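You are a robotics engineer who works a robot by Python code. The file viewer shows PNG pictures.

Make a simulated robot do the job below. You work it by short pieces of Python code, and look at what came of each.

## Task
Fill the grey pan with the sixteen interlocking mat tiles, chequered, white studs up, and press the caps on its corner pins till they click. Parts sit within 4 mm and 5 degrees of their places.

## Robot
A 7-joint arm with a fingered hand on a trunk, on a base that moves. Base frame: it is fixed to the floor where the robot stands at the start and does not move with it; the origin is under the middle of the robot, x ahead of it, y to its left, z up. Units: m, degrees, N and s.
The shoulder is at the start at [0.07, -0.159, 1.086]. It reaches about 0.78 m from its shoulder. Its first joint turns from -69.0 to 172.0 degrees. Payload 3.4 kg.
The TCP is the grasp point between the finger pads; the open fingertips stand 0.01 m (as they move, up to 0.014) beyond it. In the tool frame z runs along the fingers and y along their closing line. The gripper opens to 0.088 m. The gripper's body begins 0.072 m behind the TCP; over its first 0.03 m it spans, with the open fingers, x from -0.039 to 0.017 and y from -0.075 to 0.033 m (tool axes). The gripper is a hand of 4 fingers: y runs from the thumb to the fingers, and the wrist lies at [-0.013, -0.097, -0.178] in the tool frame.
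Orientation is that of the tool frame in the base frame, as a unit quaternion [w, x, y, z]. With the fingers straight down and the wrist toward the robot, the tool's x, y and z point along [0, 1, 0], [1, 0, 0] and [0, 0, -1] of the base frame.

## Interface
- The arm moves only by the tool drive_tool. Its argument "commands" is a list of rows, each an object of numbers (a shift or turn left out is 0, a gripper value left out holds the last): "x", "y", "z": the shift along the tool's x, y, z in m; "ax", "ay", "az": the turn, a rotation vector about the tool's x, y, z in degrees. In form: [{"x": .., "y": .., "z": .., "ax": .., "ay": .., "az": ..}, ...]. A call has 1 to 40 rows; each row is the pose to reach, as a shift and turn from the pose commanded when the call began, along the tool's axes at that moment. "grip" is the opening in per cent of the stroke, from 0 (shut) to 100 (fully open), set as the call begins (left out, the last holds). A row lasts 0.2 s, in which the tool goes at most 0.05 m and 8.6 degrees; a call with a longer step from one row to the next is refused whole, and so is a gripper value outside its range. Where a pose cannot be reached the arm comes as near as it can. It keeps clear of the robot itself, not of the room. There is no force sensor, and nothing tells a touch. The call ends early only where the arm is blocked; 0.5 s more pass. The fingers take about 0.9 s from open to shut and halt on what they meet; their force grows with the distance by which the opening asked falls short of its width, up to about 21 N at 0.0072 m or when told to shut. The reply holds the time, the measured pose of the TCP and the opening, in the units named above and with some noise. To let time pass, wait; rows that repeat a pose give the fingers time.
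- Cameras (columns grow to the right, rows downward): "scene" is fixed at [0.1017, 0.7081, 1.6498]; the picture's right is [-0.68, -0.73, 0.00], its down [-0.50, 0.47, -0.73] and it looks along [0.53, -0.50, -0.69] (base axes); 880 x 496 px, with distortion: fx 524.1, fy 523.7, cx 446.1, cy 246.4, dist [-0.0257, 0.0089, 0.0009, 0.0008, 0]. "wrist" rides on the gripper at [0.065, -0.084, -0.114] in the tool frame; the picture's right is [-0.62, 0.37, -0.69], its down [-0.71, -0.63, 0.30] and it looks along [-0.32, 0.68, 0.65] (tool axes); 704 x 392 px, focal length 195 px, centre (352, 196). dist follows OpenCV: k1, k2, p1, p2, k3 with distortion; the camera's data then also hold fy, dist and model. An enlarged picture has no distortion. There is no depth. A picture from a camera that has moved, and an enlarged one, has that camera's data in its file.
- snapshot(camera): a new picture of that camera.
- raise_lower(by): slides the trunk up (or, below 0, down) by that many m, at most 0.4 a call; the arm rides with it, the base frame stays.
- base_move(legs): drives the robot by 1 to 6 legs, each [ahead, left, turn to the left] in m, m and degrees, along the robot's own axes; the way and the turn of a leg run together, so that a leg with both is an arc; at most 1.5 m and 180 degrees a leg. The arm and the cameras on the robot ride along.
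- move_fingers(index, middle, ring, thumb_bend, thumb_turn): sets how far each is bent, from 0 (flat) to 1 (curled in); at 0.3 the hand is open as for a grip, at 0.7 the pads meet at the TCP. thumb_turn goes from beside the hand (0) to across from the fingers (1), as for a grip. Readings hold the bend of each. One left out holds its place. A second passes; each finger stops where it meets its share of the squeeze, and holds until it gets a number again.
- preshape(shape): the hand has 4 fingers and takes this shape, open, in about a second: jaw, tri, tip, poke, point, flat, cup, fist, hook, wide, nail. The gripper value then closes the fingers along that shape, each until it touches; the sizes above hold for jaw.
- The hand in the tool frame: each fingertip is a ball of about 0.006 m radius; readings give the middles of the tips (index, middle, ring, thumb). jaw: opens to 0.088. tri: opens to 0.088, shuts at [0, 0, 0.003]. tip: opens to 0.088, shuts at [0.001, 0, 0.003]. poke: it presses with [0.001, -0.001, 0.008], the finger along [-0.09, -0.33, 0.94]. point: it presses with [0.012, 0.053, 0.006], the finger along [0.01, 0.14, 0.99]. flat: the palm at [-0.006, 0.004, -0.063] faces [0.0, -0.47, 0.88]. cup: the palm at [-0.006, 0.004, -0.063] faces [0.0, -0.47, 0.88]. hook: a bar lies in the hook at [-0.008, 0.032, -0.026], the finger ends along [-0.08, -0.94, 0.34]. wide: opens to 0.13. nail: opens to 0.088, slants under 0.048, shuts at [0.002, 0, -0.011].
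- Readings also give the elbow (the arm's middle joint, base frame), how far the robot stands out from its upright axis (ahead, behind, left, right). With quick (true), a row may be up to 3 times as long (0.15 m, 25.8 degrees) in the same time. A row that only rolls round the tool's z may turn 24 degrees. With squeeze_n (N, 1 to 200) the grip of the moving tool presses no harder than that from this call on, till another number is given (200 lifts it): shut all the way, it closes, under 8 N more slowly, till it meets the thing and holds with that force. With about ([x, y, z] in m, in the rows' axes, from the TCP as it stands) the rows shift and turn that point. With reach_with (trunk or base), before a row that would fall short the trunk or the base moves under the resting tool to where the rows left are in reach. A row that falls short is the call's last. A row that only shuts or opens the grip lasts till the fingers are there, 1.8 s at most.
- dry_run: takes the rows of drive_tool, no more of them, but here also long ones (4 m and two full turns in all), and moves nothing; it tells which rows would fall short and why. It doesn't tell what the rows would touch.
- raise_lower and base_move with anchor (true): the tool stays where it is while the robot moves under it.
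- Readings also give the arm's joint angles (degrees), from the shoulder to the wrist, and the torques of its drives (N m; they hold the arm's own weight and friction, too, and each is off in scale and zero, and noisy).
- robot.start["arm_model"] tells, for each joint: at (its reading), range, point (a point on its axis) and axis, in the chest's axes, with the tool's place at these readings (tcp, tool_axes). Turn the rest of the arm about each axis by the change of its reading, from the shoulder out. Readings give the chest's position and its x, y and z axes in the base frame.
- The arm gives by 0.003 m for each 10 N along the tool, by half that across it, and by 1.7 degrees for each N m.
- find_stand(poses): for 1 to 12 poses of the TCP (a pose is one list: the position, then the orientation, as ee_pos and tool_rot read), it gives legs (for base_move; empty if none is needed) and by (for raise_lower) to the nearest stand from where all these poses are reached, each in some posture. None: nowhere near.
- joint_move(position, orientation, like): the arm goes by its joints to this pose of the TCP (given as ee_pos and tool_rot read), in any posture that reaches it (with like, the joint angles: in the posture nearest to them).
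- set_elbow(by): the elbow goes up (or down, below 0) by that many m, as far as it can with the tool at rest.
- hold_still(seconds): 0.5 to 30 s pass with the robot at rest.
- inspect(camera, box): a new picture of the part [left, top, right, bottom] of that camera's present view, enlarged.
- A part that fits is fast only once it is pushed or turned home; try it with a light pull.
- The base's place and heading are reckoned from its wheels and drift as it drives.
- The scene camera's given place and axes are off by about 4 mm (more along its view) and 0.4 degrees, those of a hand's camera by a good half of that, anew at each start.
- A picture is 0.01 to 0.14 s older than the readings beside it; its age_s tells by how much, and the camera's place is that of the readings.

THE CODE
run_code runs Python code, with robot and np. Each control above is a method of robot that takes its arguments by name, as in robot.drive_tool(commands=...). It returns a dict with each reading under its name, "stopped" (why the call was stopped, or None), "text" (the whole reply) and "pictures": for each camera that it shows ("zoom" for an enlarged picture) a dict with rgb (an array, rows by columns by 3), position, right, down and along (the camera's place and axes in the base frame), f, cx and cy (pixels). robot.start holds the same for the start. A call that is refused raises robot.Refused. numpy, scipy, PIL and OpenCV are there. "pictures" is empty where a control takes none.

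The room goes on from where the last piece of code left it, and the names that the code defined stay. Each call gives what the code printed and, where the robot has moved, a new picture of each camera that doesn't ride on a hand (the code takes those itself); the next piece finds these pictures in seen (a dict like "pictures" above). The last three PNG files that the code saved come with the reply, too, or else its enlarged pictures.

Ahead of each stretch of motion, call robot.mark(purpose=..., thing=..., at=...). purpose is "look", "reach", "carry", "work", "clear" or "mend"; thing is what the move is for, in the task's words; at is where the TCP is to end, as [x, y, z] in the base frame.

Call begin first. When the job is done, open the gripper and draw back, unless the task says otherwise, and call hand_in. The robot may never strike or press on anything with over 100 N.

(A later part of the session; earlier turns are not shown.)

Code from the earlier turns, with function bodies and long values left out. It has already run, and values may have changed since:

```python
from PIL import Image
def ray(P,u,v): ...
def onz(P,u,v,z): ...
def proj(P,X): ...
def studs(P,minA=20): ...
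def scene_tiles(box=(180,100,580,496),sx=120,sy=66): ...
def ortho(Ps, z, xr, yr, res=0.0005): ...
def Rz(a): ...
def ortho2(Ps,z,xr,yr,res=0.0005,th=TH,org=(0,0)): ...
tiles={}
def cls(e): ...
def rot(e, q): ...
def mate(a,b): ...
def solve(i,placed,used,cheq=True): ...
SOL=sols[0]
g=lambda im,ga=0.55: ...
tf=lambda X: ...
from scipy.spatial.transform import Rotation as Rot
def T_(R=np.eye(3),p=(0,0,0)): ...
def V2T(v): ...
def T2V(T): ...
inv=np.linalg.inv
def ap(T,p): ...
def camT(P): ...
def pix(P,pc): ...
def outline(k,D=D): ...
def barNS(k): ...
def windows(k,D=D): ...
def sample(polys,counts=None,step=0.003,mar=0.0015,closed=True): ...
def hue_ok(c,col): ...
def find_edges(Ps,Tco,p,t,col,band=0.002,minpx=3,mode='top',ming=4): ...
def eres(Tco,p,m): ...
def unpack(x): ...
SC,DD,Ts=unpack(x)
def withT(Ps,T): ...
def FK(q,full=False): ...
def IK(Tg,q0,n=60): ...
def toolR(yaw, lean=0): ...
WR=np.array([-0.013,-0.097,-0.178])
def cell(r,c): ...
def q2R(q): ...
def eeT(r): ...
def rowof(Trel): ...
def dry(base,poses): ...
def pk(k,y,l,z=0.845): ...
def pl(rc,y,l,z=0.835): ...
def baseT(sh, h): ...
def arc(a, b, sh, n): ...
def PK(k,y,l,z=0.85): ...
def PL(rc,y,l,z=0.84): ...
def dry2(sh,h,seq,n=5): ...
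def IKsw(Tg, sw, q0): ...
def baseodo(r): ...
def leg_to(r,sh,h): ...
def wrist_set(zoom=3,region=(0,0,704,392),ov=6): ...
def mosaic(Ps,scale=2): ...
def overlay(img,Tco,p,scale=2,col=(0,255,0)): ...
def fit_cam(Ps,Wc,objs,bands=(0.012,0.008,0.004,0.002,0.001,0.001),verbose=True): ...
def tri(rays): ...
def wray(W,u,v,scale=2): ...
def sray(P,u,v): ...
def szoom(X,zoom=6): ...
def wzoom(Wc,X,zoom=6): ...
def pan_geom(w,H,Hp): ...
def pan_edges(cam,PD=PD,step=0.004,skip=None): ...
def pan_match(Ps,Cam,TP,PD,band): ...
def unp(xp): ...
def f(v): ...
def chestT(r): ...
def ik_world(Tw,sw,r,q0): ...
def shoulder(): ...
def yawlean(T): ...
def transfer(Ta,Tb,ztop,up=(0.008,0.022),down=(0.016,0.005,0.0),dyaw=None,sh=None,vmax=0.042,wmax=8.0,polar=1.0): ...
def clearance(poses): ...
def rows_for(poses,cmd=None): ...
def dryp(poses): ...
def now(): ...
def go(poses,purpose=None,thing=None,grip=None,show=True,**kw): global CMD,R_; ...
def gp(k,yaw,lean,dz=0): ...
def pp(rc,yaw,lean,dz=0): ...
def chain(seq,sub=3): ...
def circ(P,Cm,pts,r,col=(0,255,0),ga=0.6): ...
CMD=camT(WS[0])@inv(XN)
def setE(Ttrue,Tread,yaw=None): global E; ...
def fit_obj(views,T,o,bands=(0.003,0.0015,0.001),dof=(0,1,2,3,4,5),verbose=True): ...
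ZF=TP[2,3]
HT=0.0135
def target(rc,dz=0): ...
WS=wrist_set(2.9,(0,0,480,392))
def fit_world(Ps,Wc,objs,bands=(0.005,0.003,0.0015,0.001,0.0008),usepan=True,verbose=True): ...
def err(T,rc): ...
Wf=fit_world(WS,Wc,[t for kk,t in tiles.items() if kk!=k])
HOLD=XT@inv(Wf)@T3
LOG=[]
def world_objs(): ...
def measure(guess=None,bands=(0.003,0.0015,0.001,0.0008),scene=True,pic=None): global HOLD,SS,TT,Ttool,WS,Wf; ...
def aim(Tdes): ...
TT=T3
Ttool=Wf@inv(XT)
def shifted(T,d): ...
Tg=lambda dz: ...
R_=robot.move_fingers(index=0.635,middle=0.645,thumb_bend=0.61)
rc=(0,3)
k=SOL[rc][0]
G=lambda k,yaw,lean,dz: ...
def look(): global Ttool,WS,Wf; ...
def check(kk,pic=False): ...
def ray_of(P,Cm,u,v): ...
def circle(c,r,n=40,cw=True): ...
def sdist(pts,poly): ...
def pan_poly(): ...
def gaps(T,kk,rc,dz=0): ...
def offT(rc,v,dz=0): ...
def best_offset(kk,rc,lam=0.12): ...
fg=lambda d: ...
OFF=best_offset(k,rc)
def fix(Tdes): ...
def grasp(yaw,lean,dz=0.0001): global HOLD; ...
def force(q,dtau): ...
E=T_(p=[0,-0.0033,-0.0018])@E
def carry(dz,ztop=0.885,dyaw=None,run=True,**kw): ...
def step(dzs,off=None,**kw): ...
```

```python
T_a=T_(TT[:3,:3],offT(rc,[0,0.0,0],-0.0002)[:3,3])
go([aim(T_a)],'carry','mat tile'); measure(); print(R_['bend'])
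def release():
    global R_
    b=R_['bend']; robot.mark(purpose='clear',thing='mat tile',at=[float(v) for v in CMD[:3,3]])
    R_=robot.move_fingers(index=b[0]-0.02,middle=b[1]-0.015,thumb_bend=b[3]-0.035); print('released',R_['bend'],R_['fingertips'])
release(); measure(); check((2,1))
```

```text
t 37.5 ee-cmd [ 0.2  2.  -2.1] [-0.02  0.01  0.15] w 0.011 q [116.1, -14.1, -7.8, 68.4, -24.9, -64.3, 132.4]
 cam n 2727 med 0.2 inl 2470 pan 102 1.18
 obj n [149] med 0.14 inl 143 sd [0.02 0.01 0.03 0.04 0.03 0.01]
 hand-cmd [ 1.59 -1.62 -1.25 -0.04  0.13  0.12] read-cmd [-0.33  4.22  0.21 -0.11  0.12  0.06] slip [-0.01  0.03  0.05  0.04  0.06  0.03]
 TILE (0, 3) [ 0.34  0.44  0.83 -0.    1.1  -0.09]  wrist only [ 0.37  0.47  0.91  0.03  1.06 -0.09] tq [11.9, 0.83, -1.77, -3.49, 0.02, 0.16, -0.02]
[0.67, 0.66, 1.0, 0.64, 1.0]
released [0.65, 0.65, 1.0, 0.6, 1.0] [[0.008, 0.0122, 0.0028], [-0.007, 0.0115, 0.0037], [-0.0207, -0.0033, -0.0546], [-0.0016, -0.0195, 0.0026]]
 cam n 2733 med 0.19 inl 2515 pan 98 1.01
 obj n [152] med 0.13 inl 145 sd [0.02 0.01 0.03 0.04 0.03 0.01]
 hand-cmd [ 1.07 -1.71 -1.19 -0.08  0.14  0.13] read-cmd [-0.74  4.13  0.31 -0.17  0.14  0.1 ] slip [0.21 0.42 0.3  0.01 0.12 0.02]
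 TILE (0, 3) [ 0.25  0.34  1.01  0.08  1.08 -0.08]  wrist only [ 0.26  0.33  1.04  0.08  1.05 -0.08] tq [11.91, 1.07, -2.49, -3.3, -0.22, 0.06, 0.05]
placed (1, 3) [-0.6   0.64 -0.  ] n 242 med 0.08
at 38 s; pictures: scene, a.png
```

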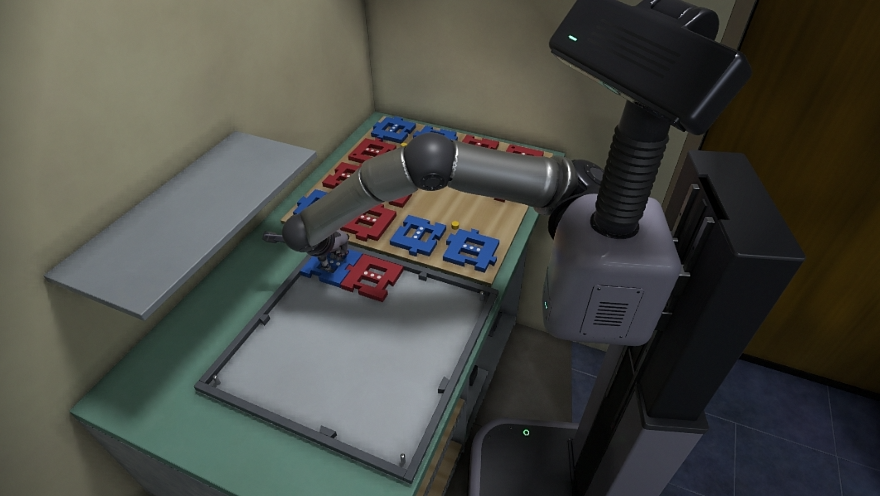

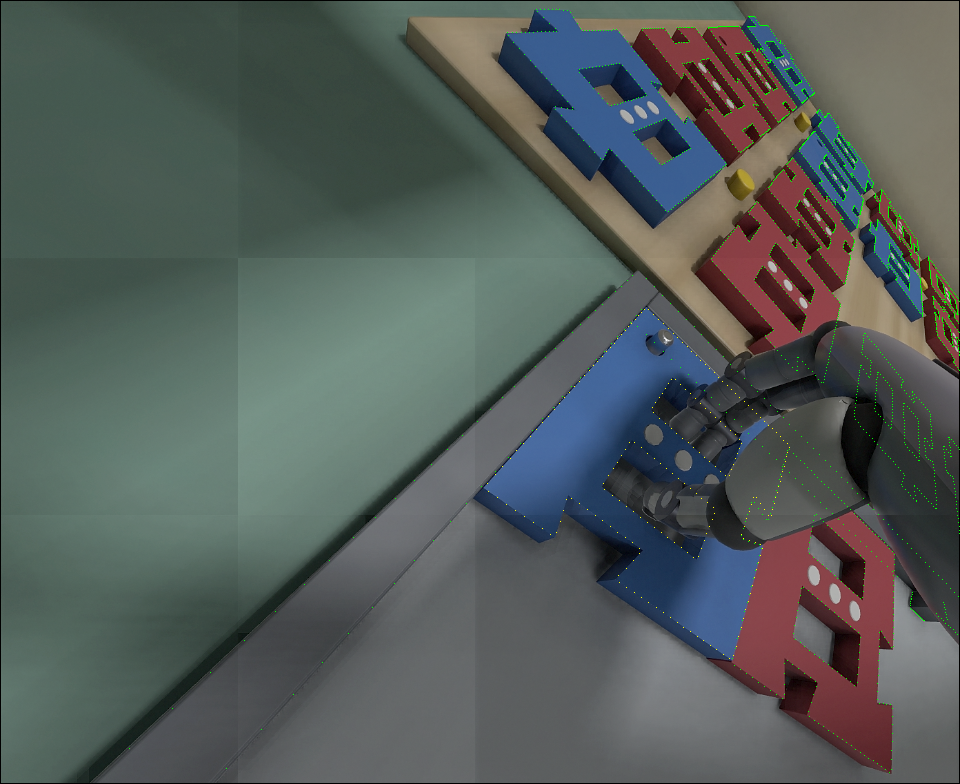

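```python
J=np.r_[(cell(0,3)+cell(1,3))/2,ZF+HT]
Image.fromarray(g(szoom(J,6)['rgb'],0.55)[120:380,240:640]).resize((1200,780),Image.BICUBIC).save('a.png')
Image.fromarray(g(wzoom(Wf,J+[0,0.03,0],5)['rgb'],0.55)).resize((1408,784),Image.BICUBIC).save('b.png')
Tn_=fit_obj([(WS,Wf),([szoom(tiles[2,1]['T'][:3,3],6)],SC)],tiles[2,1]['T'],tiles[2,1]); print(err(Tn_,(1,3)))
print(fg(gaps(TT,k,rc,-HT)),fg(gaps(TT,k,rc,0)))
```

```text
obj n [184, 242] med 0.13 inl 403 sd [0.01 0.01 0.01 0.01 0.01 0.02]
[-0.56  0.43 -0.13  0.03  0.01 -0.  ]
{'pan': 0.79, (1, 3): 0.25, 'pin': 0.69} {'pan': 0.54, (1, 3): 0.15, 'pin': 0.66}
at 38 s; pictures: a.png, b.png
```

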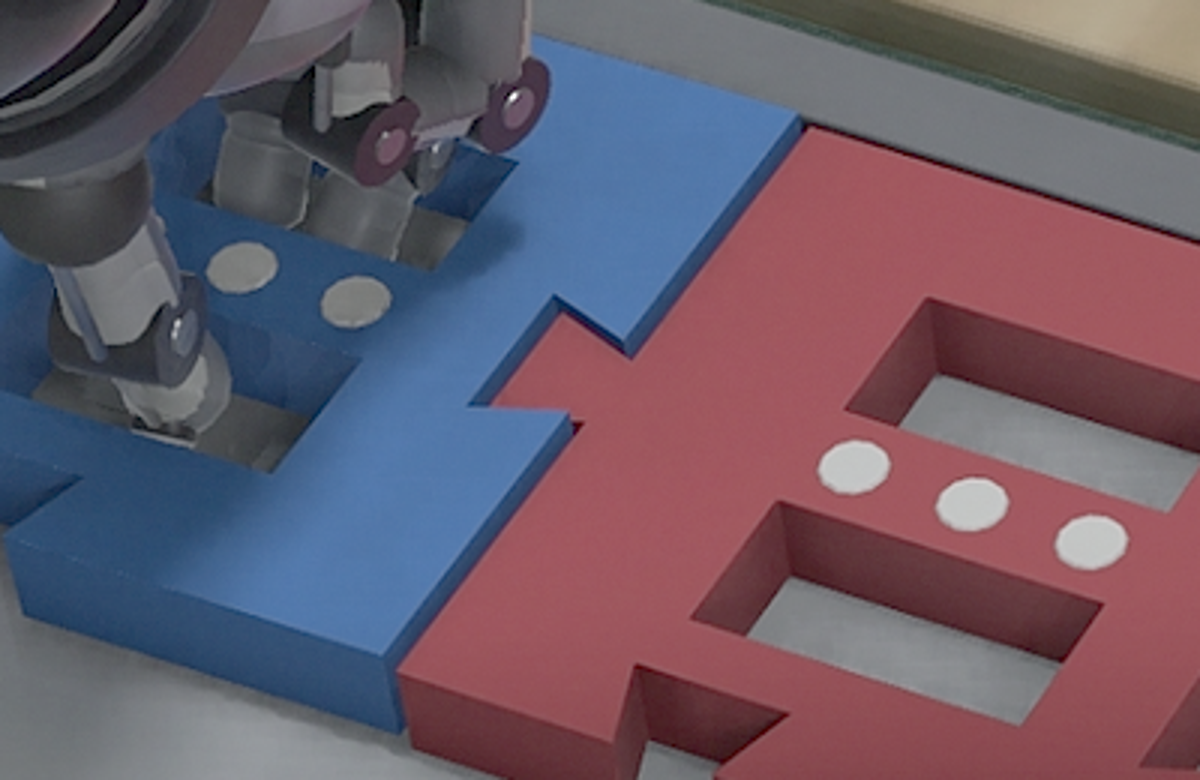

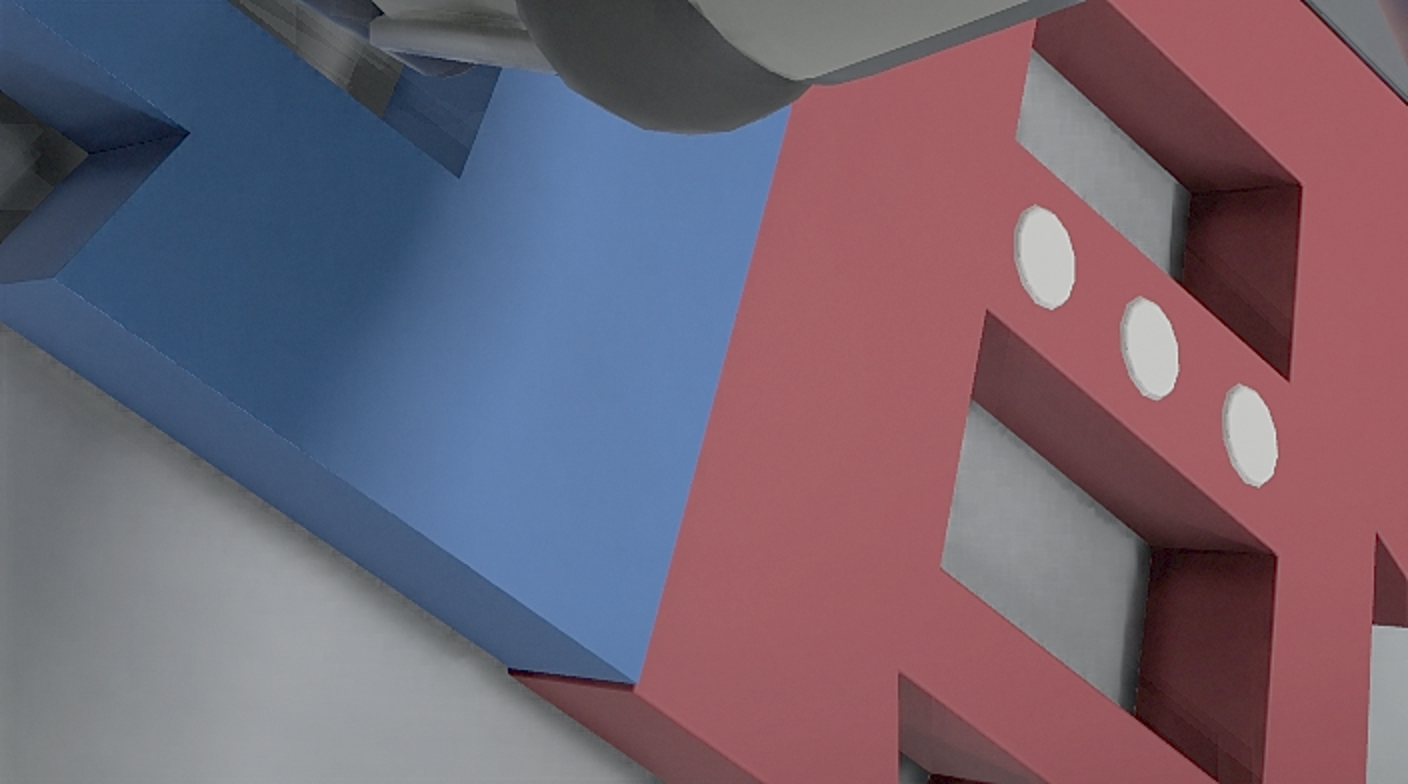

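```python
tiles[k]['T']=TT.copy(); tiles[k]['rc']=rc; tiles[k]['held']=False
def up(dzs,dy=0.0012):
    T=now(); yv=toolR(yawlean(T)[0])@[0,1,0]
    return [shifted(T,np.array([0,0,z])+yv*min(dy,z*0.3)) for z in dzs]
go(up([0.004,0.011,0.015]),'clear','mat tile'); print(R_['joint torques'])
measure(guess=tiles[k]['T']); check((2,1))
```

```text
t 40.2 ee-cmd [-1.2  3.1  1.1] [ 0.11 -0.08  0.16] w 0.0146 q [118.4, -14.1, -7.7, 69.8, -24.5, -64.9, 131.5]
[13.01, 0.95, -2.18, -4.24, -0.2, -0.08, -0.01]
 cam n 2855 med 0.17 inl 2661 pan 130 0.63
 obj n [157] med 0.12 inl 153 sd [0.02 0.01 0.03 0.04 0.04 0.01]
 hand-cmd [ 0.65 -1.5  -0.59  0.04  0.08  0.13] read-cmd [-0.78  4.35  0.71 -0.06  0.05  0.17] slip [ -1.49   0.55 -14.23  -0.02  -0.2   -0.06]
 TILE (0, 3) [ 0.12  0.47  1.15 -0.01  1.15 -0.13]  wrist only [ 0.15  0.52  1.22  0.04  1.09 -0.13] tq [13.01, 0.95, -2.18, -4.24, -0.2, -0.08, -0.01]
placed (1, 3) [-0.7   0.64 -0.06] n 241 med 0.07
at 40 s; pictures: scene, a.png
```

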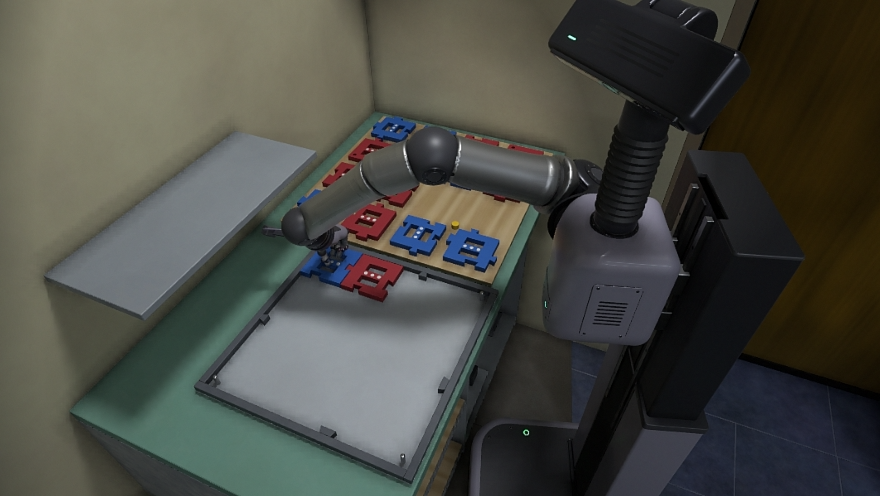

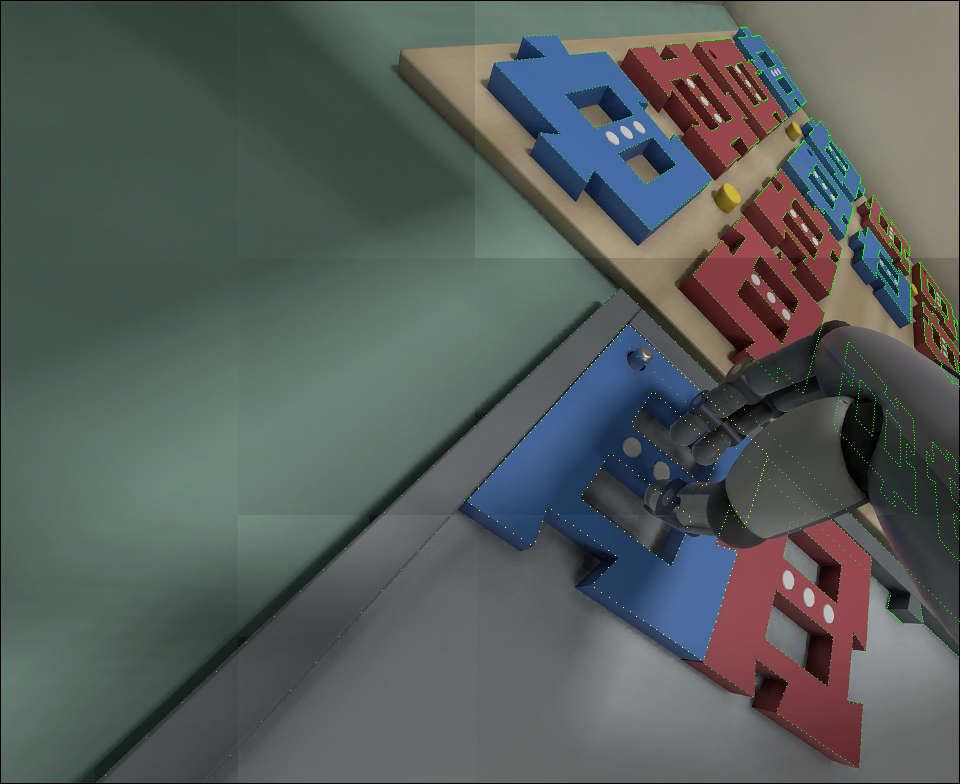

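```python
Tc=target(rc)[:3,3]
def at(dx,dy,z,R=None): return fix(T_(toolR(-90,0) if R is None else R,np.r_[Tc[:2]+[dx,dy],ZF+z]))
go([at(-0.018,0,0.031),at(-0.035,0,0.029),at(-0.036,0,0.025),at(-0.036,0,0.022),at(-0.036,0,0.0205)],'work','mat tile')
measure(guess=tiles[k]['T']); check((2,1)); print((Ttool[2,3]-ZF)*1e3,R_['fingertips'])
```

```text
t 41.8 ee-cmd [ 0.8  2.8 -3. ] [ 0.24  0.24 -0.19] w 0.0138 q [121.9, -11.9, -1.9, 77.0, -28.3, -64.9, 132.2]
 cam n 2703 med 0.18 inl 2580 pan 168 0.26
 obj n [187] med 0.09 inl 186 sd [0.01 0.01 0.02 0.03 0.02 0.01]
 hand-cmd [ 2.3  -1.31 -3.62  0.22  0.3  -0.16] read-cmd [ 0.78  4.33 -3.05  0.29  0.35 -0.13] slip [ 2.3  34.23  8.3   6.05 -0.35 -1.73]
 TILE (0, 3) [-0.37  0.55  0.24  0.07 -0.07 -0.16]  wrist only [-0.38  0.57  0.25  0.09 -0.1  -0.16] tq [9.27, 0.23, -0.47, -2.4, 0.5, 0.35, -0.01]
placed (1, 3) [-0.51  0.6  -0.03] n 244 med 0.09
23.526663400982194 [[0.0048, 0.0112, 0.0031], [-0.0098, 0.0118, 0.0033], [-0.0207, -0.0033, -0.0546], [-0.0006, -0.0175, 0.0025]]
at 42 s; pictures: scene, a.png
```

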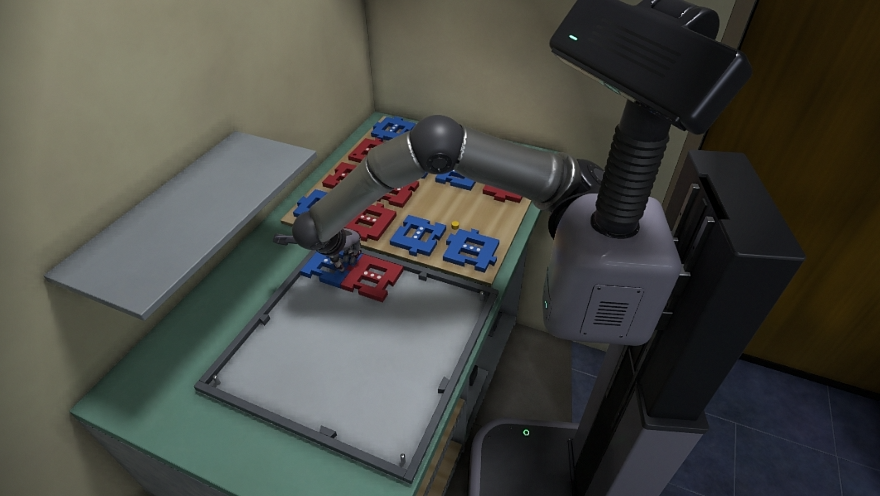

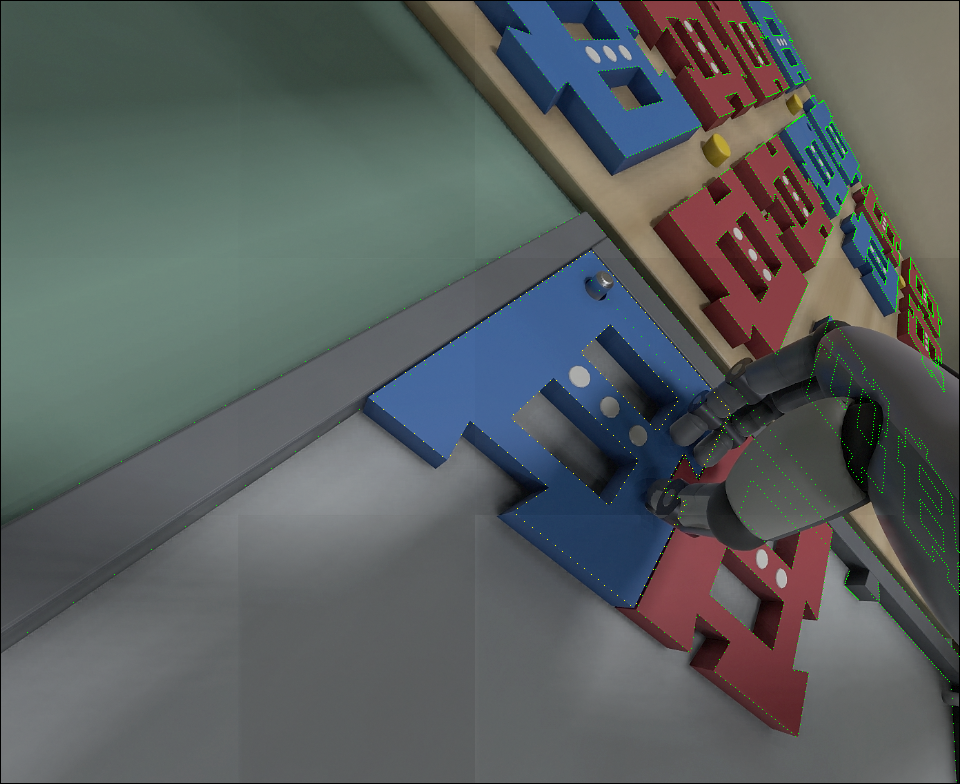

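```python
tiles[k]['T']=TT.copy()
Pz=szoom(ap(Ttool,WR)+[0,0,-0.04],4)
im=circ(Pz,SC,[ap(Ttool,WR)],0.033); Pz2=dict(Pz,rgb=im); im=circ(Pz2,SC,[ap(Ttool,[-0.013,-0.062,-0.13])],0.04,(255,255,0),1); im=circ(dict(Pz,rgb=im),SC,[ap(Ttool,[0.065,-0.084,-0.12])],0.025,(0,255,255),1)
Image.fromarray(im).save('a.png')
prev=k; rc=(0,2); k=SOL[rc][0]
def plan2(y0,y1,lean,dyaw0=None,dyaw1=None,sub=3,dz=0.02,**kw):
    A_=G(k,y0,lean,0.0); B_=target(rc,dz)@inv(inv(A_)@tiles[k]['T'])
    p1=transfer(now(),A_,0.875,up=(0.006,0.018),dyaw=dyaw0); p2=transfer(A_,B_,0.885,dyaw=(y1-y0) if dyaw1 is None else dyaw1,**kw)
    P=p1[1::sub]+[p1[-1]]+p2[1::sub]+[p2[-1]]; print((y0,y1,lean),len(p1),len(p2),'clear',round(clearance(p1),3),round(clearance(p2),3),dryp(P)[:200])
plan2(-90,90,5); plan2(90,-90,-3)
```

```text
(-90, 90, 5) 10 28 clear 0.009 -0.0 every row is in reach
(90, -90, -3) 28 28 clear -0.014 -0.042 every row is in reach
at 42 s; pictures: scene, a.png
```

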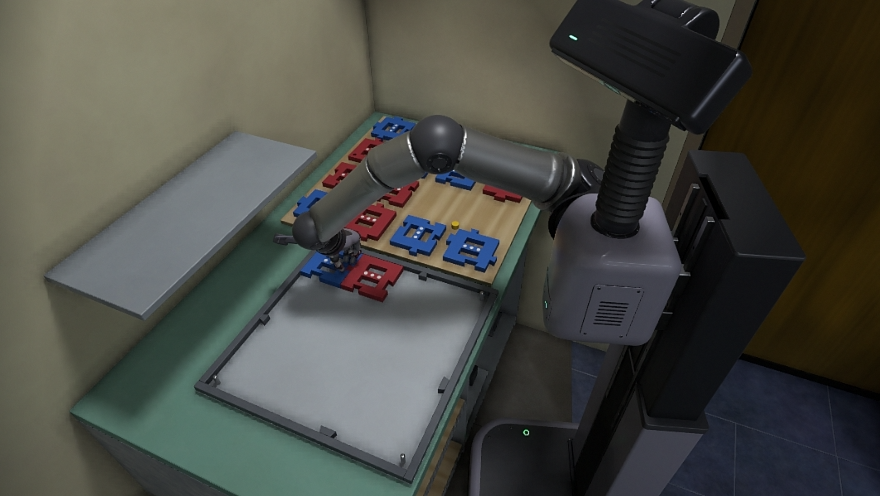

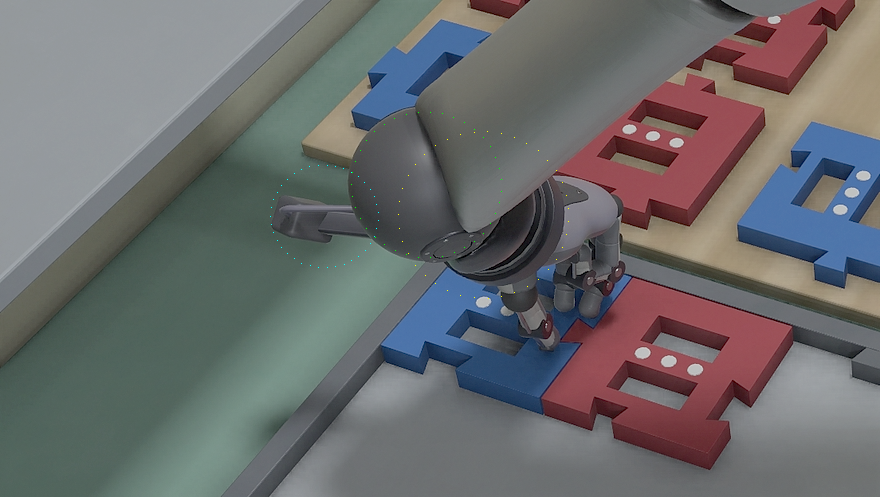

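```python
def clearance(poses):
    m=9
    for T in poses:
        for c,r in ((WR,0.034),([-0.013,-0.062,-0.13],0.04),([0.072,-0.09,-0.122],0.026),([-0.01,0.0,-0.08],0.033)):
            p=ap(T,c); lo=np.array([0.977,-0.129,1.055]);hi=np.array([1.2,0.34,1.07])
            m=min(m,np.linalg.norm(p-np.clip(p,lo,hi))-r,p[1]+0.708-r,1.18-p[0]-r)
    return m
def transfer(Ta,Tb,ztop,up=(0.008,0.022),down=(0.016,0.005,0.0),dyaw=None,sh=None,vmax=0.042,wmax=8.0,polar=1.0,dip=0.0,yawpow=1.0):
    sh=shoulder() if sh is None else np.asarray(sh)
    ya,la=yawlean(Ta); yb,lb=yawlean(Tb)
    if dyaw is None: dyaw=yb-ya
    else: dyaw=dyaw+((yb-ya-dyaw+180)%360-180)
    ea=T2V(T_(toolR(ya,la).T@Ta[:3,:3]))[3:]; eb=T2V(T_(toolR(yb,lb).T@Tb[:3,:3]))[3:]
    wa=ap(Ta,WR);wb=ap(Tb,WR); ra,rb=[np.hypot(*(w[:2]-sh)) for w in (wa,wb)]; aa,ab=[np.arctan2(w[1]-sh[1],w[0]-sh[0]) for w in (wa,wb)]
    za=Ta[2,3]+(up[-1] if len(up) else 0); zb=Tb[2,3]+down[0]
    def at(s):
        sy=s**yawpow if yawpow>=1 else 1-(1-s)**(1/yawpow)
        R=toolR(ya+sy*dyaw,la+s*(lb-la))@Rot.from_rotvec(ea+s*(eb-ea)).as_matrix()
        r=ra+s*(rb-ra);a=aa+s*(ab-aa); w=polar*(sh+r*np.array([np.cos(a),np.sin(a)]))+(1-polar)*(wa[:2]+s*(wb[:2]-wa[:2]))
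        w=w-dip*np.sin(np.pi*s)*(w-sh)/np.linalg.norm(w-sh)
        p=np.r_[w,0]-R@WR; zl=za+s*(zb-za); p[2]=zl+max(0,ztop-zl)*(1-abs(2*s-1)**6)
        return T_(R,p)
    S_=np.linspace(0,1,201); Q=[at(s) for s in S_]
    c=np.r_[0,np.cumsum([max(np.linalg.norm(b[:3,3]-a[:3,3])/vmax,np.degrees(np.linalg.norm(T2V(inv(a)@b)[3:]))/wmax) for a,b in zip(Q[:-1],Q[1:])])]
    n=max(2,int(np.ceil(c[-1]+1.5))); wts=np.ones(n)
    if n>=5: wts[[0,-1]]=0.45; wts[[1,-2]]=0.8
    cs=np.cumsum(wts)/wts.sum()*c[-1]
    return [T_(Ta[:3,:3],Ta[:3,3]+[0,0,u]) for u in up]+[at(np.interp(v,c,S_)) for v in cs]+[T_(Tb[:3,:3],Tb[:3,3]+[0,0,d]) for d in down[1:]]
G=lambda k,yaw,lean,dz:T_(toolR(yaw,lean),tiles[k]['T'][:3,3]+[0,0,dz]+toolR(yaw)@[0,0.0,0])
lean=6; plan2(-90,90,lean,dip=0.03)
P=transfer(now(),G(k,-90,lean,0.017),0.868,up=(0.006,0.014),down=(0.004,0.001,0),polar=0); print(len(P),dryp(P),clearance(P))
go(P,'reach','mat tile',grip=22); print(R_['fingertips'])
check(prev); check((2,1)); look()
for kk in (prev,(2,1)): print(err(fit_obj([(WS,Wf),([szoom(tiles[kk]['T'][:3,3],6)],SC)],tiles[kk]['T'],tiles[kk]),tiles[kk]['rc']))
Image.fromarray(g(szoom(J,5)['rgb'],0.6)).save('a.png')
```

```text
(-90, 90, 6) 10 29 clear 0.014 0.012 every row is in reach
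10 every row is in reach 0.01228942770833795
t 44.1 ee-cmd [ 1.6  2.2 -0.3] [-0.21 -0.14  0.14] w 0.0213 q [122.7, 4.7, -11.3, 75.8, -33.9, -62.7, 115.0]
[[0.0075, 0.0159, 0.0035], [-0.0083, 0.0157, 0.0034], [-0.0215, -0.0062, -0.0464], [0.0001, -0.0166, 0.0019]]
placed (0, 3) [-0.19  0.43 -0.2 ] n 235 med 0.07
placed (1, 3) [-0.55  0.6  -0.05] n 244 med 0.11
 cam n 2379 med 0.17 inl 2240 pan 6 8.77
 hand-cmd [ 4.01 -1.72 -0.03 -0.14 -0.02  0.05] table [ 3.99  1.72 -0.39] read-cmd [ 2.37  3.82  1.81 -0.05  0.01  0.08]
 obj n [24, 235] med 0.06 inl 259 sd [0.01 0.01 0.01 0.02 0.02 0.01]
[-0.2   0.44  0.01  0.   -0.03 -0.19]
 obj n [0, 244] med 0.06 inl 243 sd [0.18 0.12 0.22 0.03 0.02 0.02]
[-0.75  0.9   0.36  0.15  0.03 -0.01]
at 44 s; pictures: scene, a.png
```

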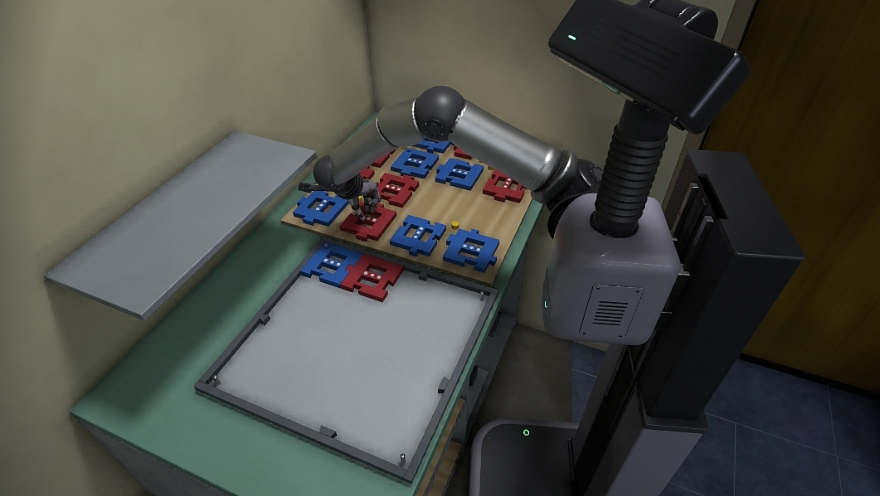

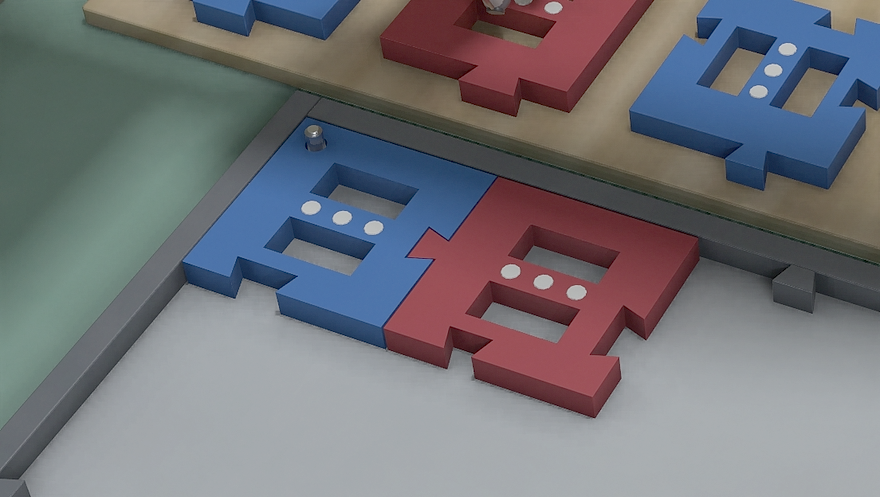

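```python
G=lambda k,yaw,lean,dz:T_(toolR(yaw,lean),tiles[k]['T'][:3,3]+[0,0,dz]+toolR(yaw)@[0,-0.001,0])
def grasp(yaw,lean,dz=-0.0002,sq=15):
    global HOLD
    h=(inv(tiles[k]['T'])@Ttool)[2,3]; tq0=np.array(R_['joint torques'])
    go([fix(G(k,yaw,lean,z)) for z in (h*0.62,h*0.25,dz)],'reach','mat tile',show=False); print('touch',force(R_['joint angles'],np.array(R_['joint torques'])-tq0)[0])
    go([now()],grip=0,squeeze_n=sq); print(R_['fingertips'],R_['bend'])
    HOLD=inv(G(k,yaw,lean,dz))@tiles[k]['T']; HOLD[1,3]=-0.001; HOLD[2,3]+=0.0005; tiles[k]['held']=True
    assert 0.004<R_['grip_width']<0.016
grasp(-90,lean)
OFF=best_offset(k,rc); print(OFF,fg(gaps(offT(rc,OFF),k,rc)))
E=T_(p=[0.0015,0,0])@E
P=carry(0.020,0.876,dyaw=180,dip=0.03)
measure(); print(HOLD[:3,3]*1e3, fg(gaps(TT,k,rc,-HT)))
```

```text
touch [ 0.1  0.5 -2.1]
t 47.1 ee-cmd [0.  3.6 2.6] [-0.37 -0.05  0.08] w 0.0132 q [121.4, 4.2, -11.6, 77.5, -34.0, -60.2, 116.6]
[[0.0063, 0.012, 0.0029], [-0.0083, 0.0118, 0.0018], [-0.0207, -0.0045, -0.0545], [-0.0001, -0.0122, 0.0026]] [0.65, 0.65, 1.0, 0.64, 1.0]
[ 0.024   0.4573 -0.0656] {'pan': 0.77, (1, 3): 1.36, (0, 3): 0.61}
28 every row is in reach 0.015
t 53.1 ee-cmd [-0.6 -2.8  1. ] [ 0.24 -0.05  0.18] w 0.0136 q [100.6, 38.3, 61.7, 74.6, -47.8, -43.3, -57.9]
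 cam n 367 med 0.23 inl 327 pan 141 0.26
 obj n [150] med 0.09 inl 142 sd [0.01 0.02 0.03 0.02 0.03 0.02]
 hand-cmd [ 0.6  -0.5  -0.23  0.29  0.11  0.09] read-cmd [-1.09 -3.47  0.78  0.35  0.02  0.13] slip [ 2.37 -1.99  0.55  1.22  0.57  0.21]
 TILE (0, 2) [-2.97  1.96 20.72 -1.5  -0.46  0.02]  wrist only [-2.89  2.05 20.62 -1.47 -0.43  0.08] tq [13.34, -0.83, 4.98, -1.26, 0.45, 0.53, 0.06]
[ 2.2825  0.9862 -0.4973] {'pan': 3.7, (1, 3): 1.75, (0, 3): -2.43}
at 53 s; pictures: scene, a.png
```

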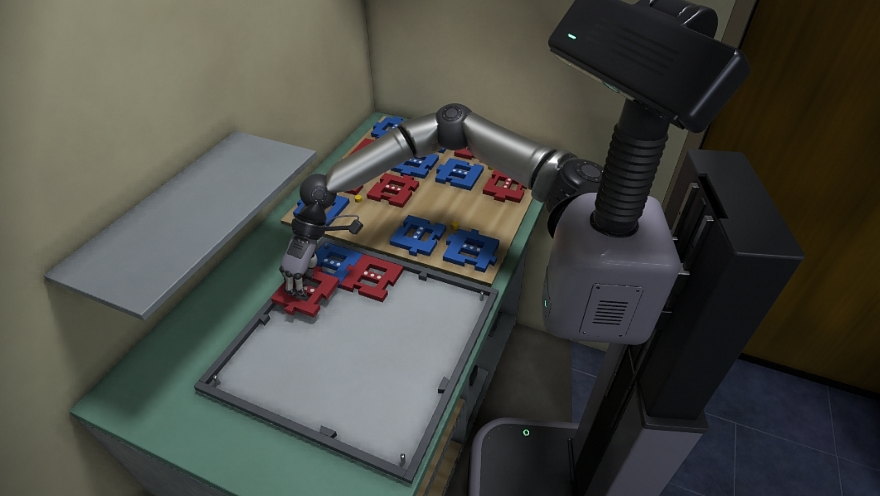

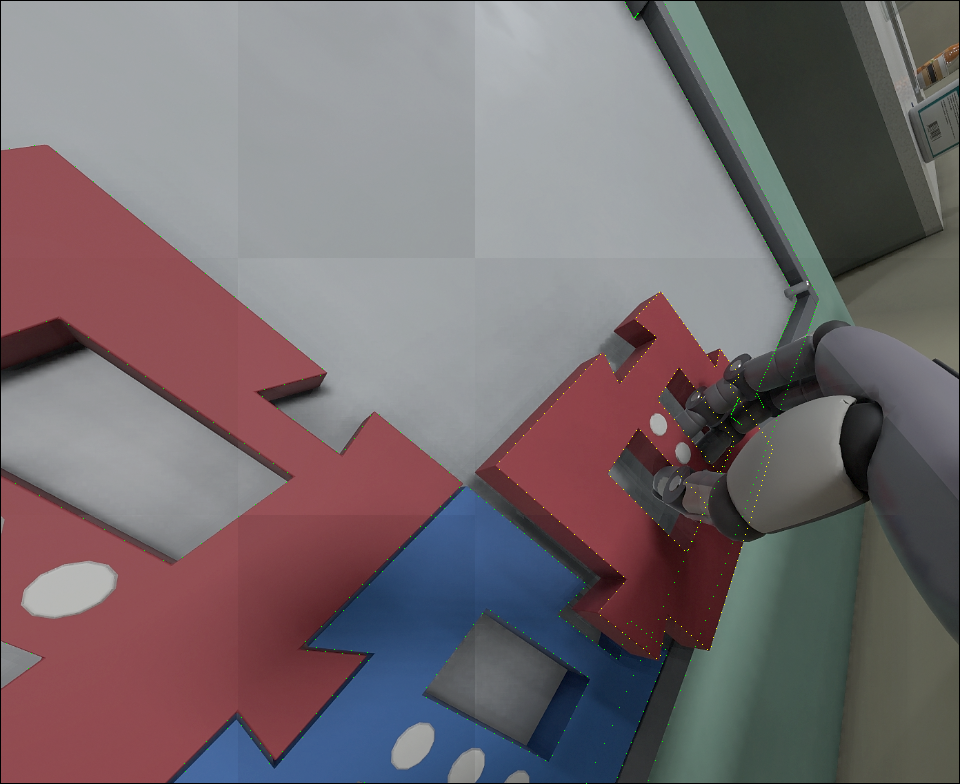

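```python
step([0.019,0.017,0.0162])
```

```text
t 54.1 ee-cmd [ 0.2 -3.8 -0.6] [0.41 0.15 0.01] w 0.0136 q [98.9, 38.9, 63.0, 73.3, -46.1, -43.6, -60.4]
 cam n 358 med 0.21 inl 323 pan 142 0.25
 obj n [150] med 0.09 inl 142 sd [0.01 0.02 0.02 0.02 0.03 0.02]
 hand-cmd [ 0.86 -1.43 -1.03  0.32  0.2   0.02] read-cmd [-1.68 -5.23 -0.3   0.36  0.13  0.08] slip [-0.   -0.02 -0.01  0.    0.01  0.02]
 TILE (0, 2) [-0.29 -0.46 16.93 -0.03  0.08  0.03]  wrist only [-0.2  -0.37 16.84  0.    0.1   0.07] tq [13.32, -0.54, 5.32, -1.73, 0.63, 0.43, -0.02]
 gaps {'pan': 1.14, (1, 3): 0.93, (0, 3): -0.27} aim [ 0.02  0.46 -0.07]
at 54 s; pictures: scene, a.png
```

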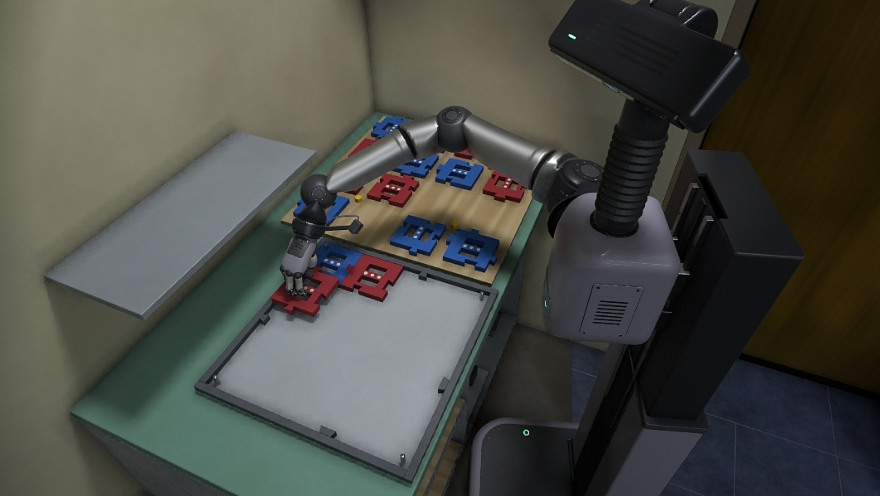

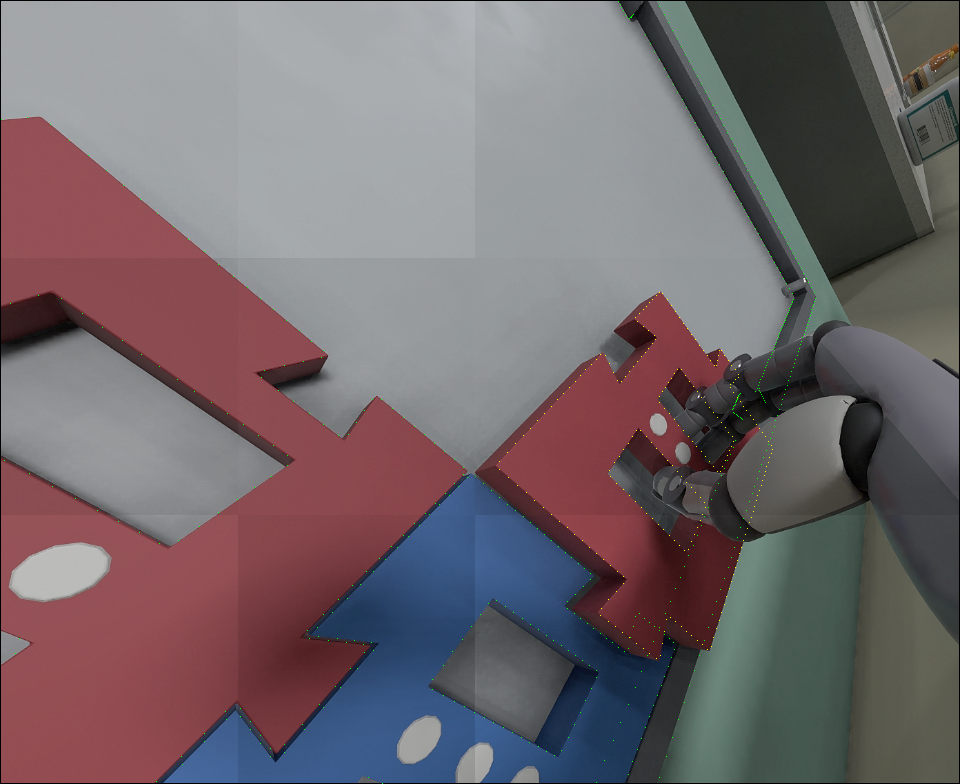

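```python
step([0.0158,0.015])
```

```text
t 55.2 ee-cmd [-0.7 -3.5  0.8] [ 0.44  0.23 -0.08] w 0.0144 q [97.5, 39.1, 64.9, 73.0, -48.0, -44.1, -59.7]
 cam n 356 med 0.24 inl 310 pan 146 0.27
 obj n [157] med 0.1 inl 149 sd [0.02 0.02 0.02 0.02 0.03 0.01]
 hand-cmd [ 0.85 -1.2   0.31  0.35  0.27 -0.06] read-cmd [-1.21 -4.88  1.54  0.44  0.21 -0.05] slip [-0.1   0.36  0.17  0.1  -0.57  1.15]
 TILE (0, 2) [ 0.27  0.37 13.85 -0.15  0.64  1.16]  wrist only [ 0.35  0.46 13.76 -0.11  0.66  1.2 ] tq [13.62, -1.18, 5.15, -1.4, 0.52, 0.49, 0.02]
 gaps {'pan': -0.25, (1, 3): 2.34, (0, 3): -0.85} aim [ 0.02  0.46 -0.07]
at 55 s; pictures: scene, a.png
```

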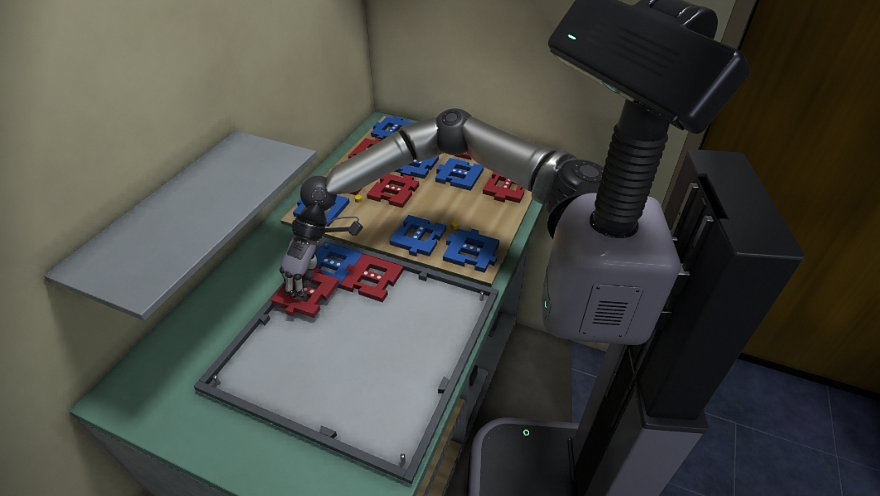

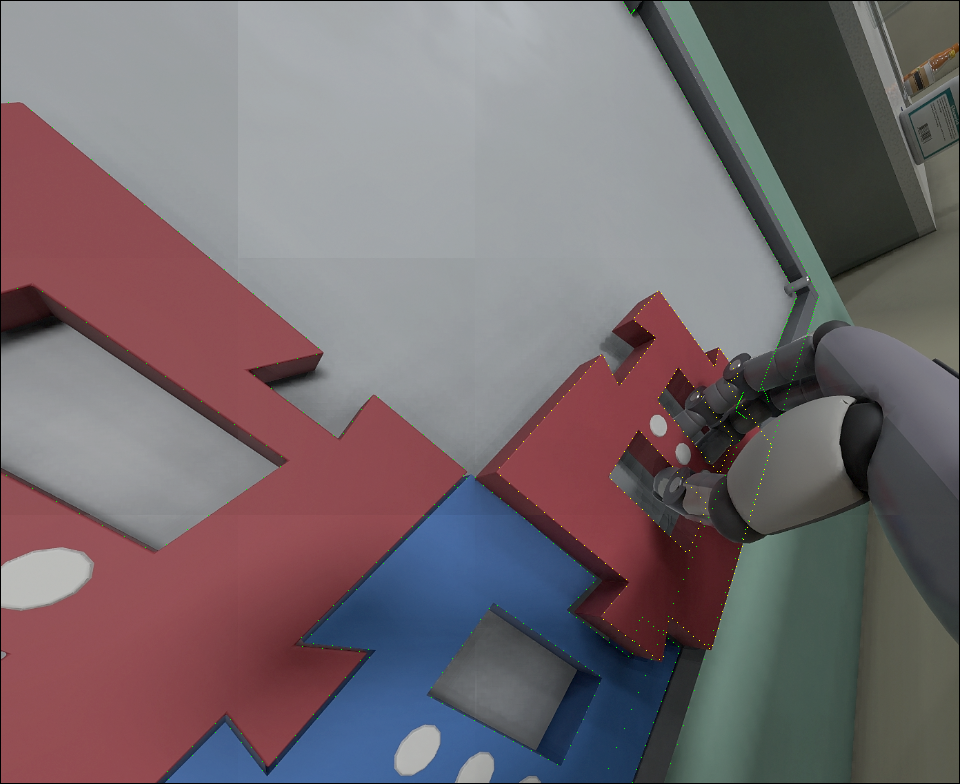

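```python
for l in LOG[-4:]: print(l['r']['fingertips'],l['r']['bend'],l['r']['grip_width'])
check((3,1));check((2,1))
J=np.r_[(cell(0,3)+cell(0,2))/2,ZF+HT]
Image.fromarray(g(szoom(J,6)['rgb'],0.55)[100:400,200:640]).resize((1320,900),Image.BICUBIC).save('a.png')
Image.fromarray(g(wzoom(Wf,J+[0.01,0,0],5)['rgb'],0.5)).resize((1408,784),Image.BICUBIC).save('b.png')
```

```text
[[0.0075, 0.0159, 0.0035], [-0.0083, 0.0157, 0.0034], [-0.0215, -0.0062, -0.0464], [0.0001, -0.0166, 0.0019]] [0.62, 0.62, 0.95, 0.6, 1.0] 0.0213
[[0.0066, 0.0122, 0.0021], [-0.0077, 0.0111, 0.0034], [-0.0226, -0.0033, -0.0552], [-0.0012, -0.0117, 0.0018]] [0.65, 0.65, 1.0, 0.64, 1.0] 0.0136
[[0.0066, 0.0122, 0.0021], [-0.0077, 0.0111, 0.0034], [-0.0226, -0.0033, -0.0552], [-0.0012, -0.0117, 0.0018]] [0.65, 0.65, 1.0, 0.64, 1.0] 0.0136
[[0.0069, 0.0111, 0.003], [-0.0077, 0.0111, 0.0034], [-0.0226, -0.0033, -0.0552], [-0.0012, -0.0117, 0.0018]] [0.66, 0.66, 1.0, 0.63, 1.0] 0.0144
placed (0, 3) [-0.2   0.43 -0.16] n 168 med 0.08
placed (1, 3) [-0.54  0.59 -0.03] n 244 med 0.08
at 55 s; pictures: a.png, b.png
```

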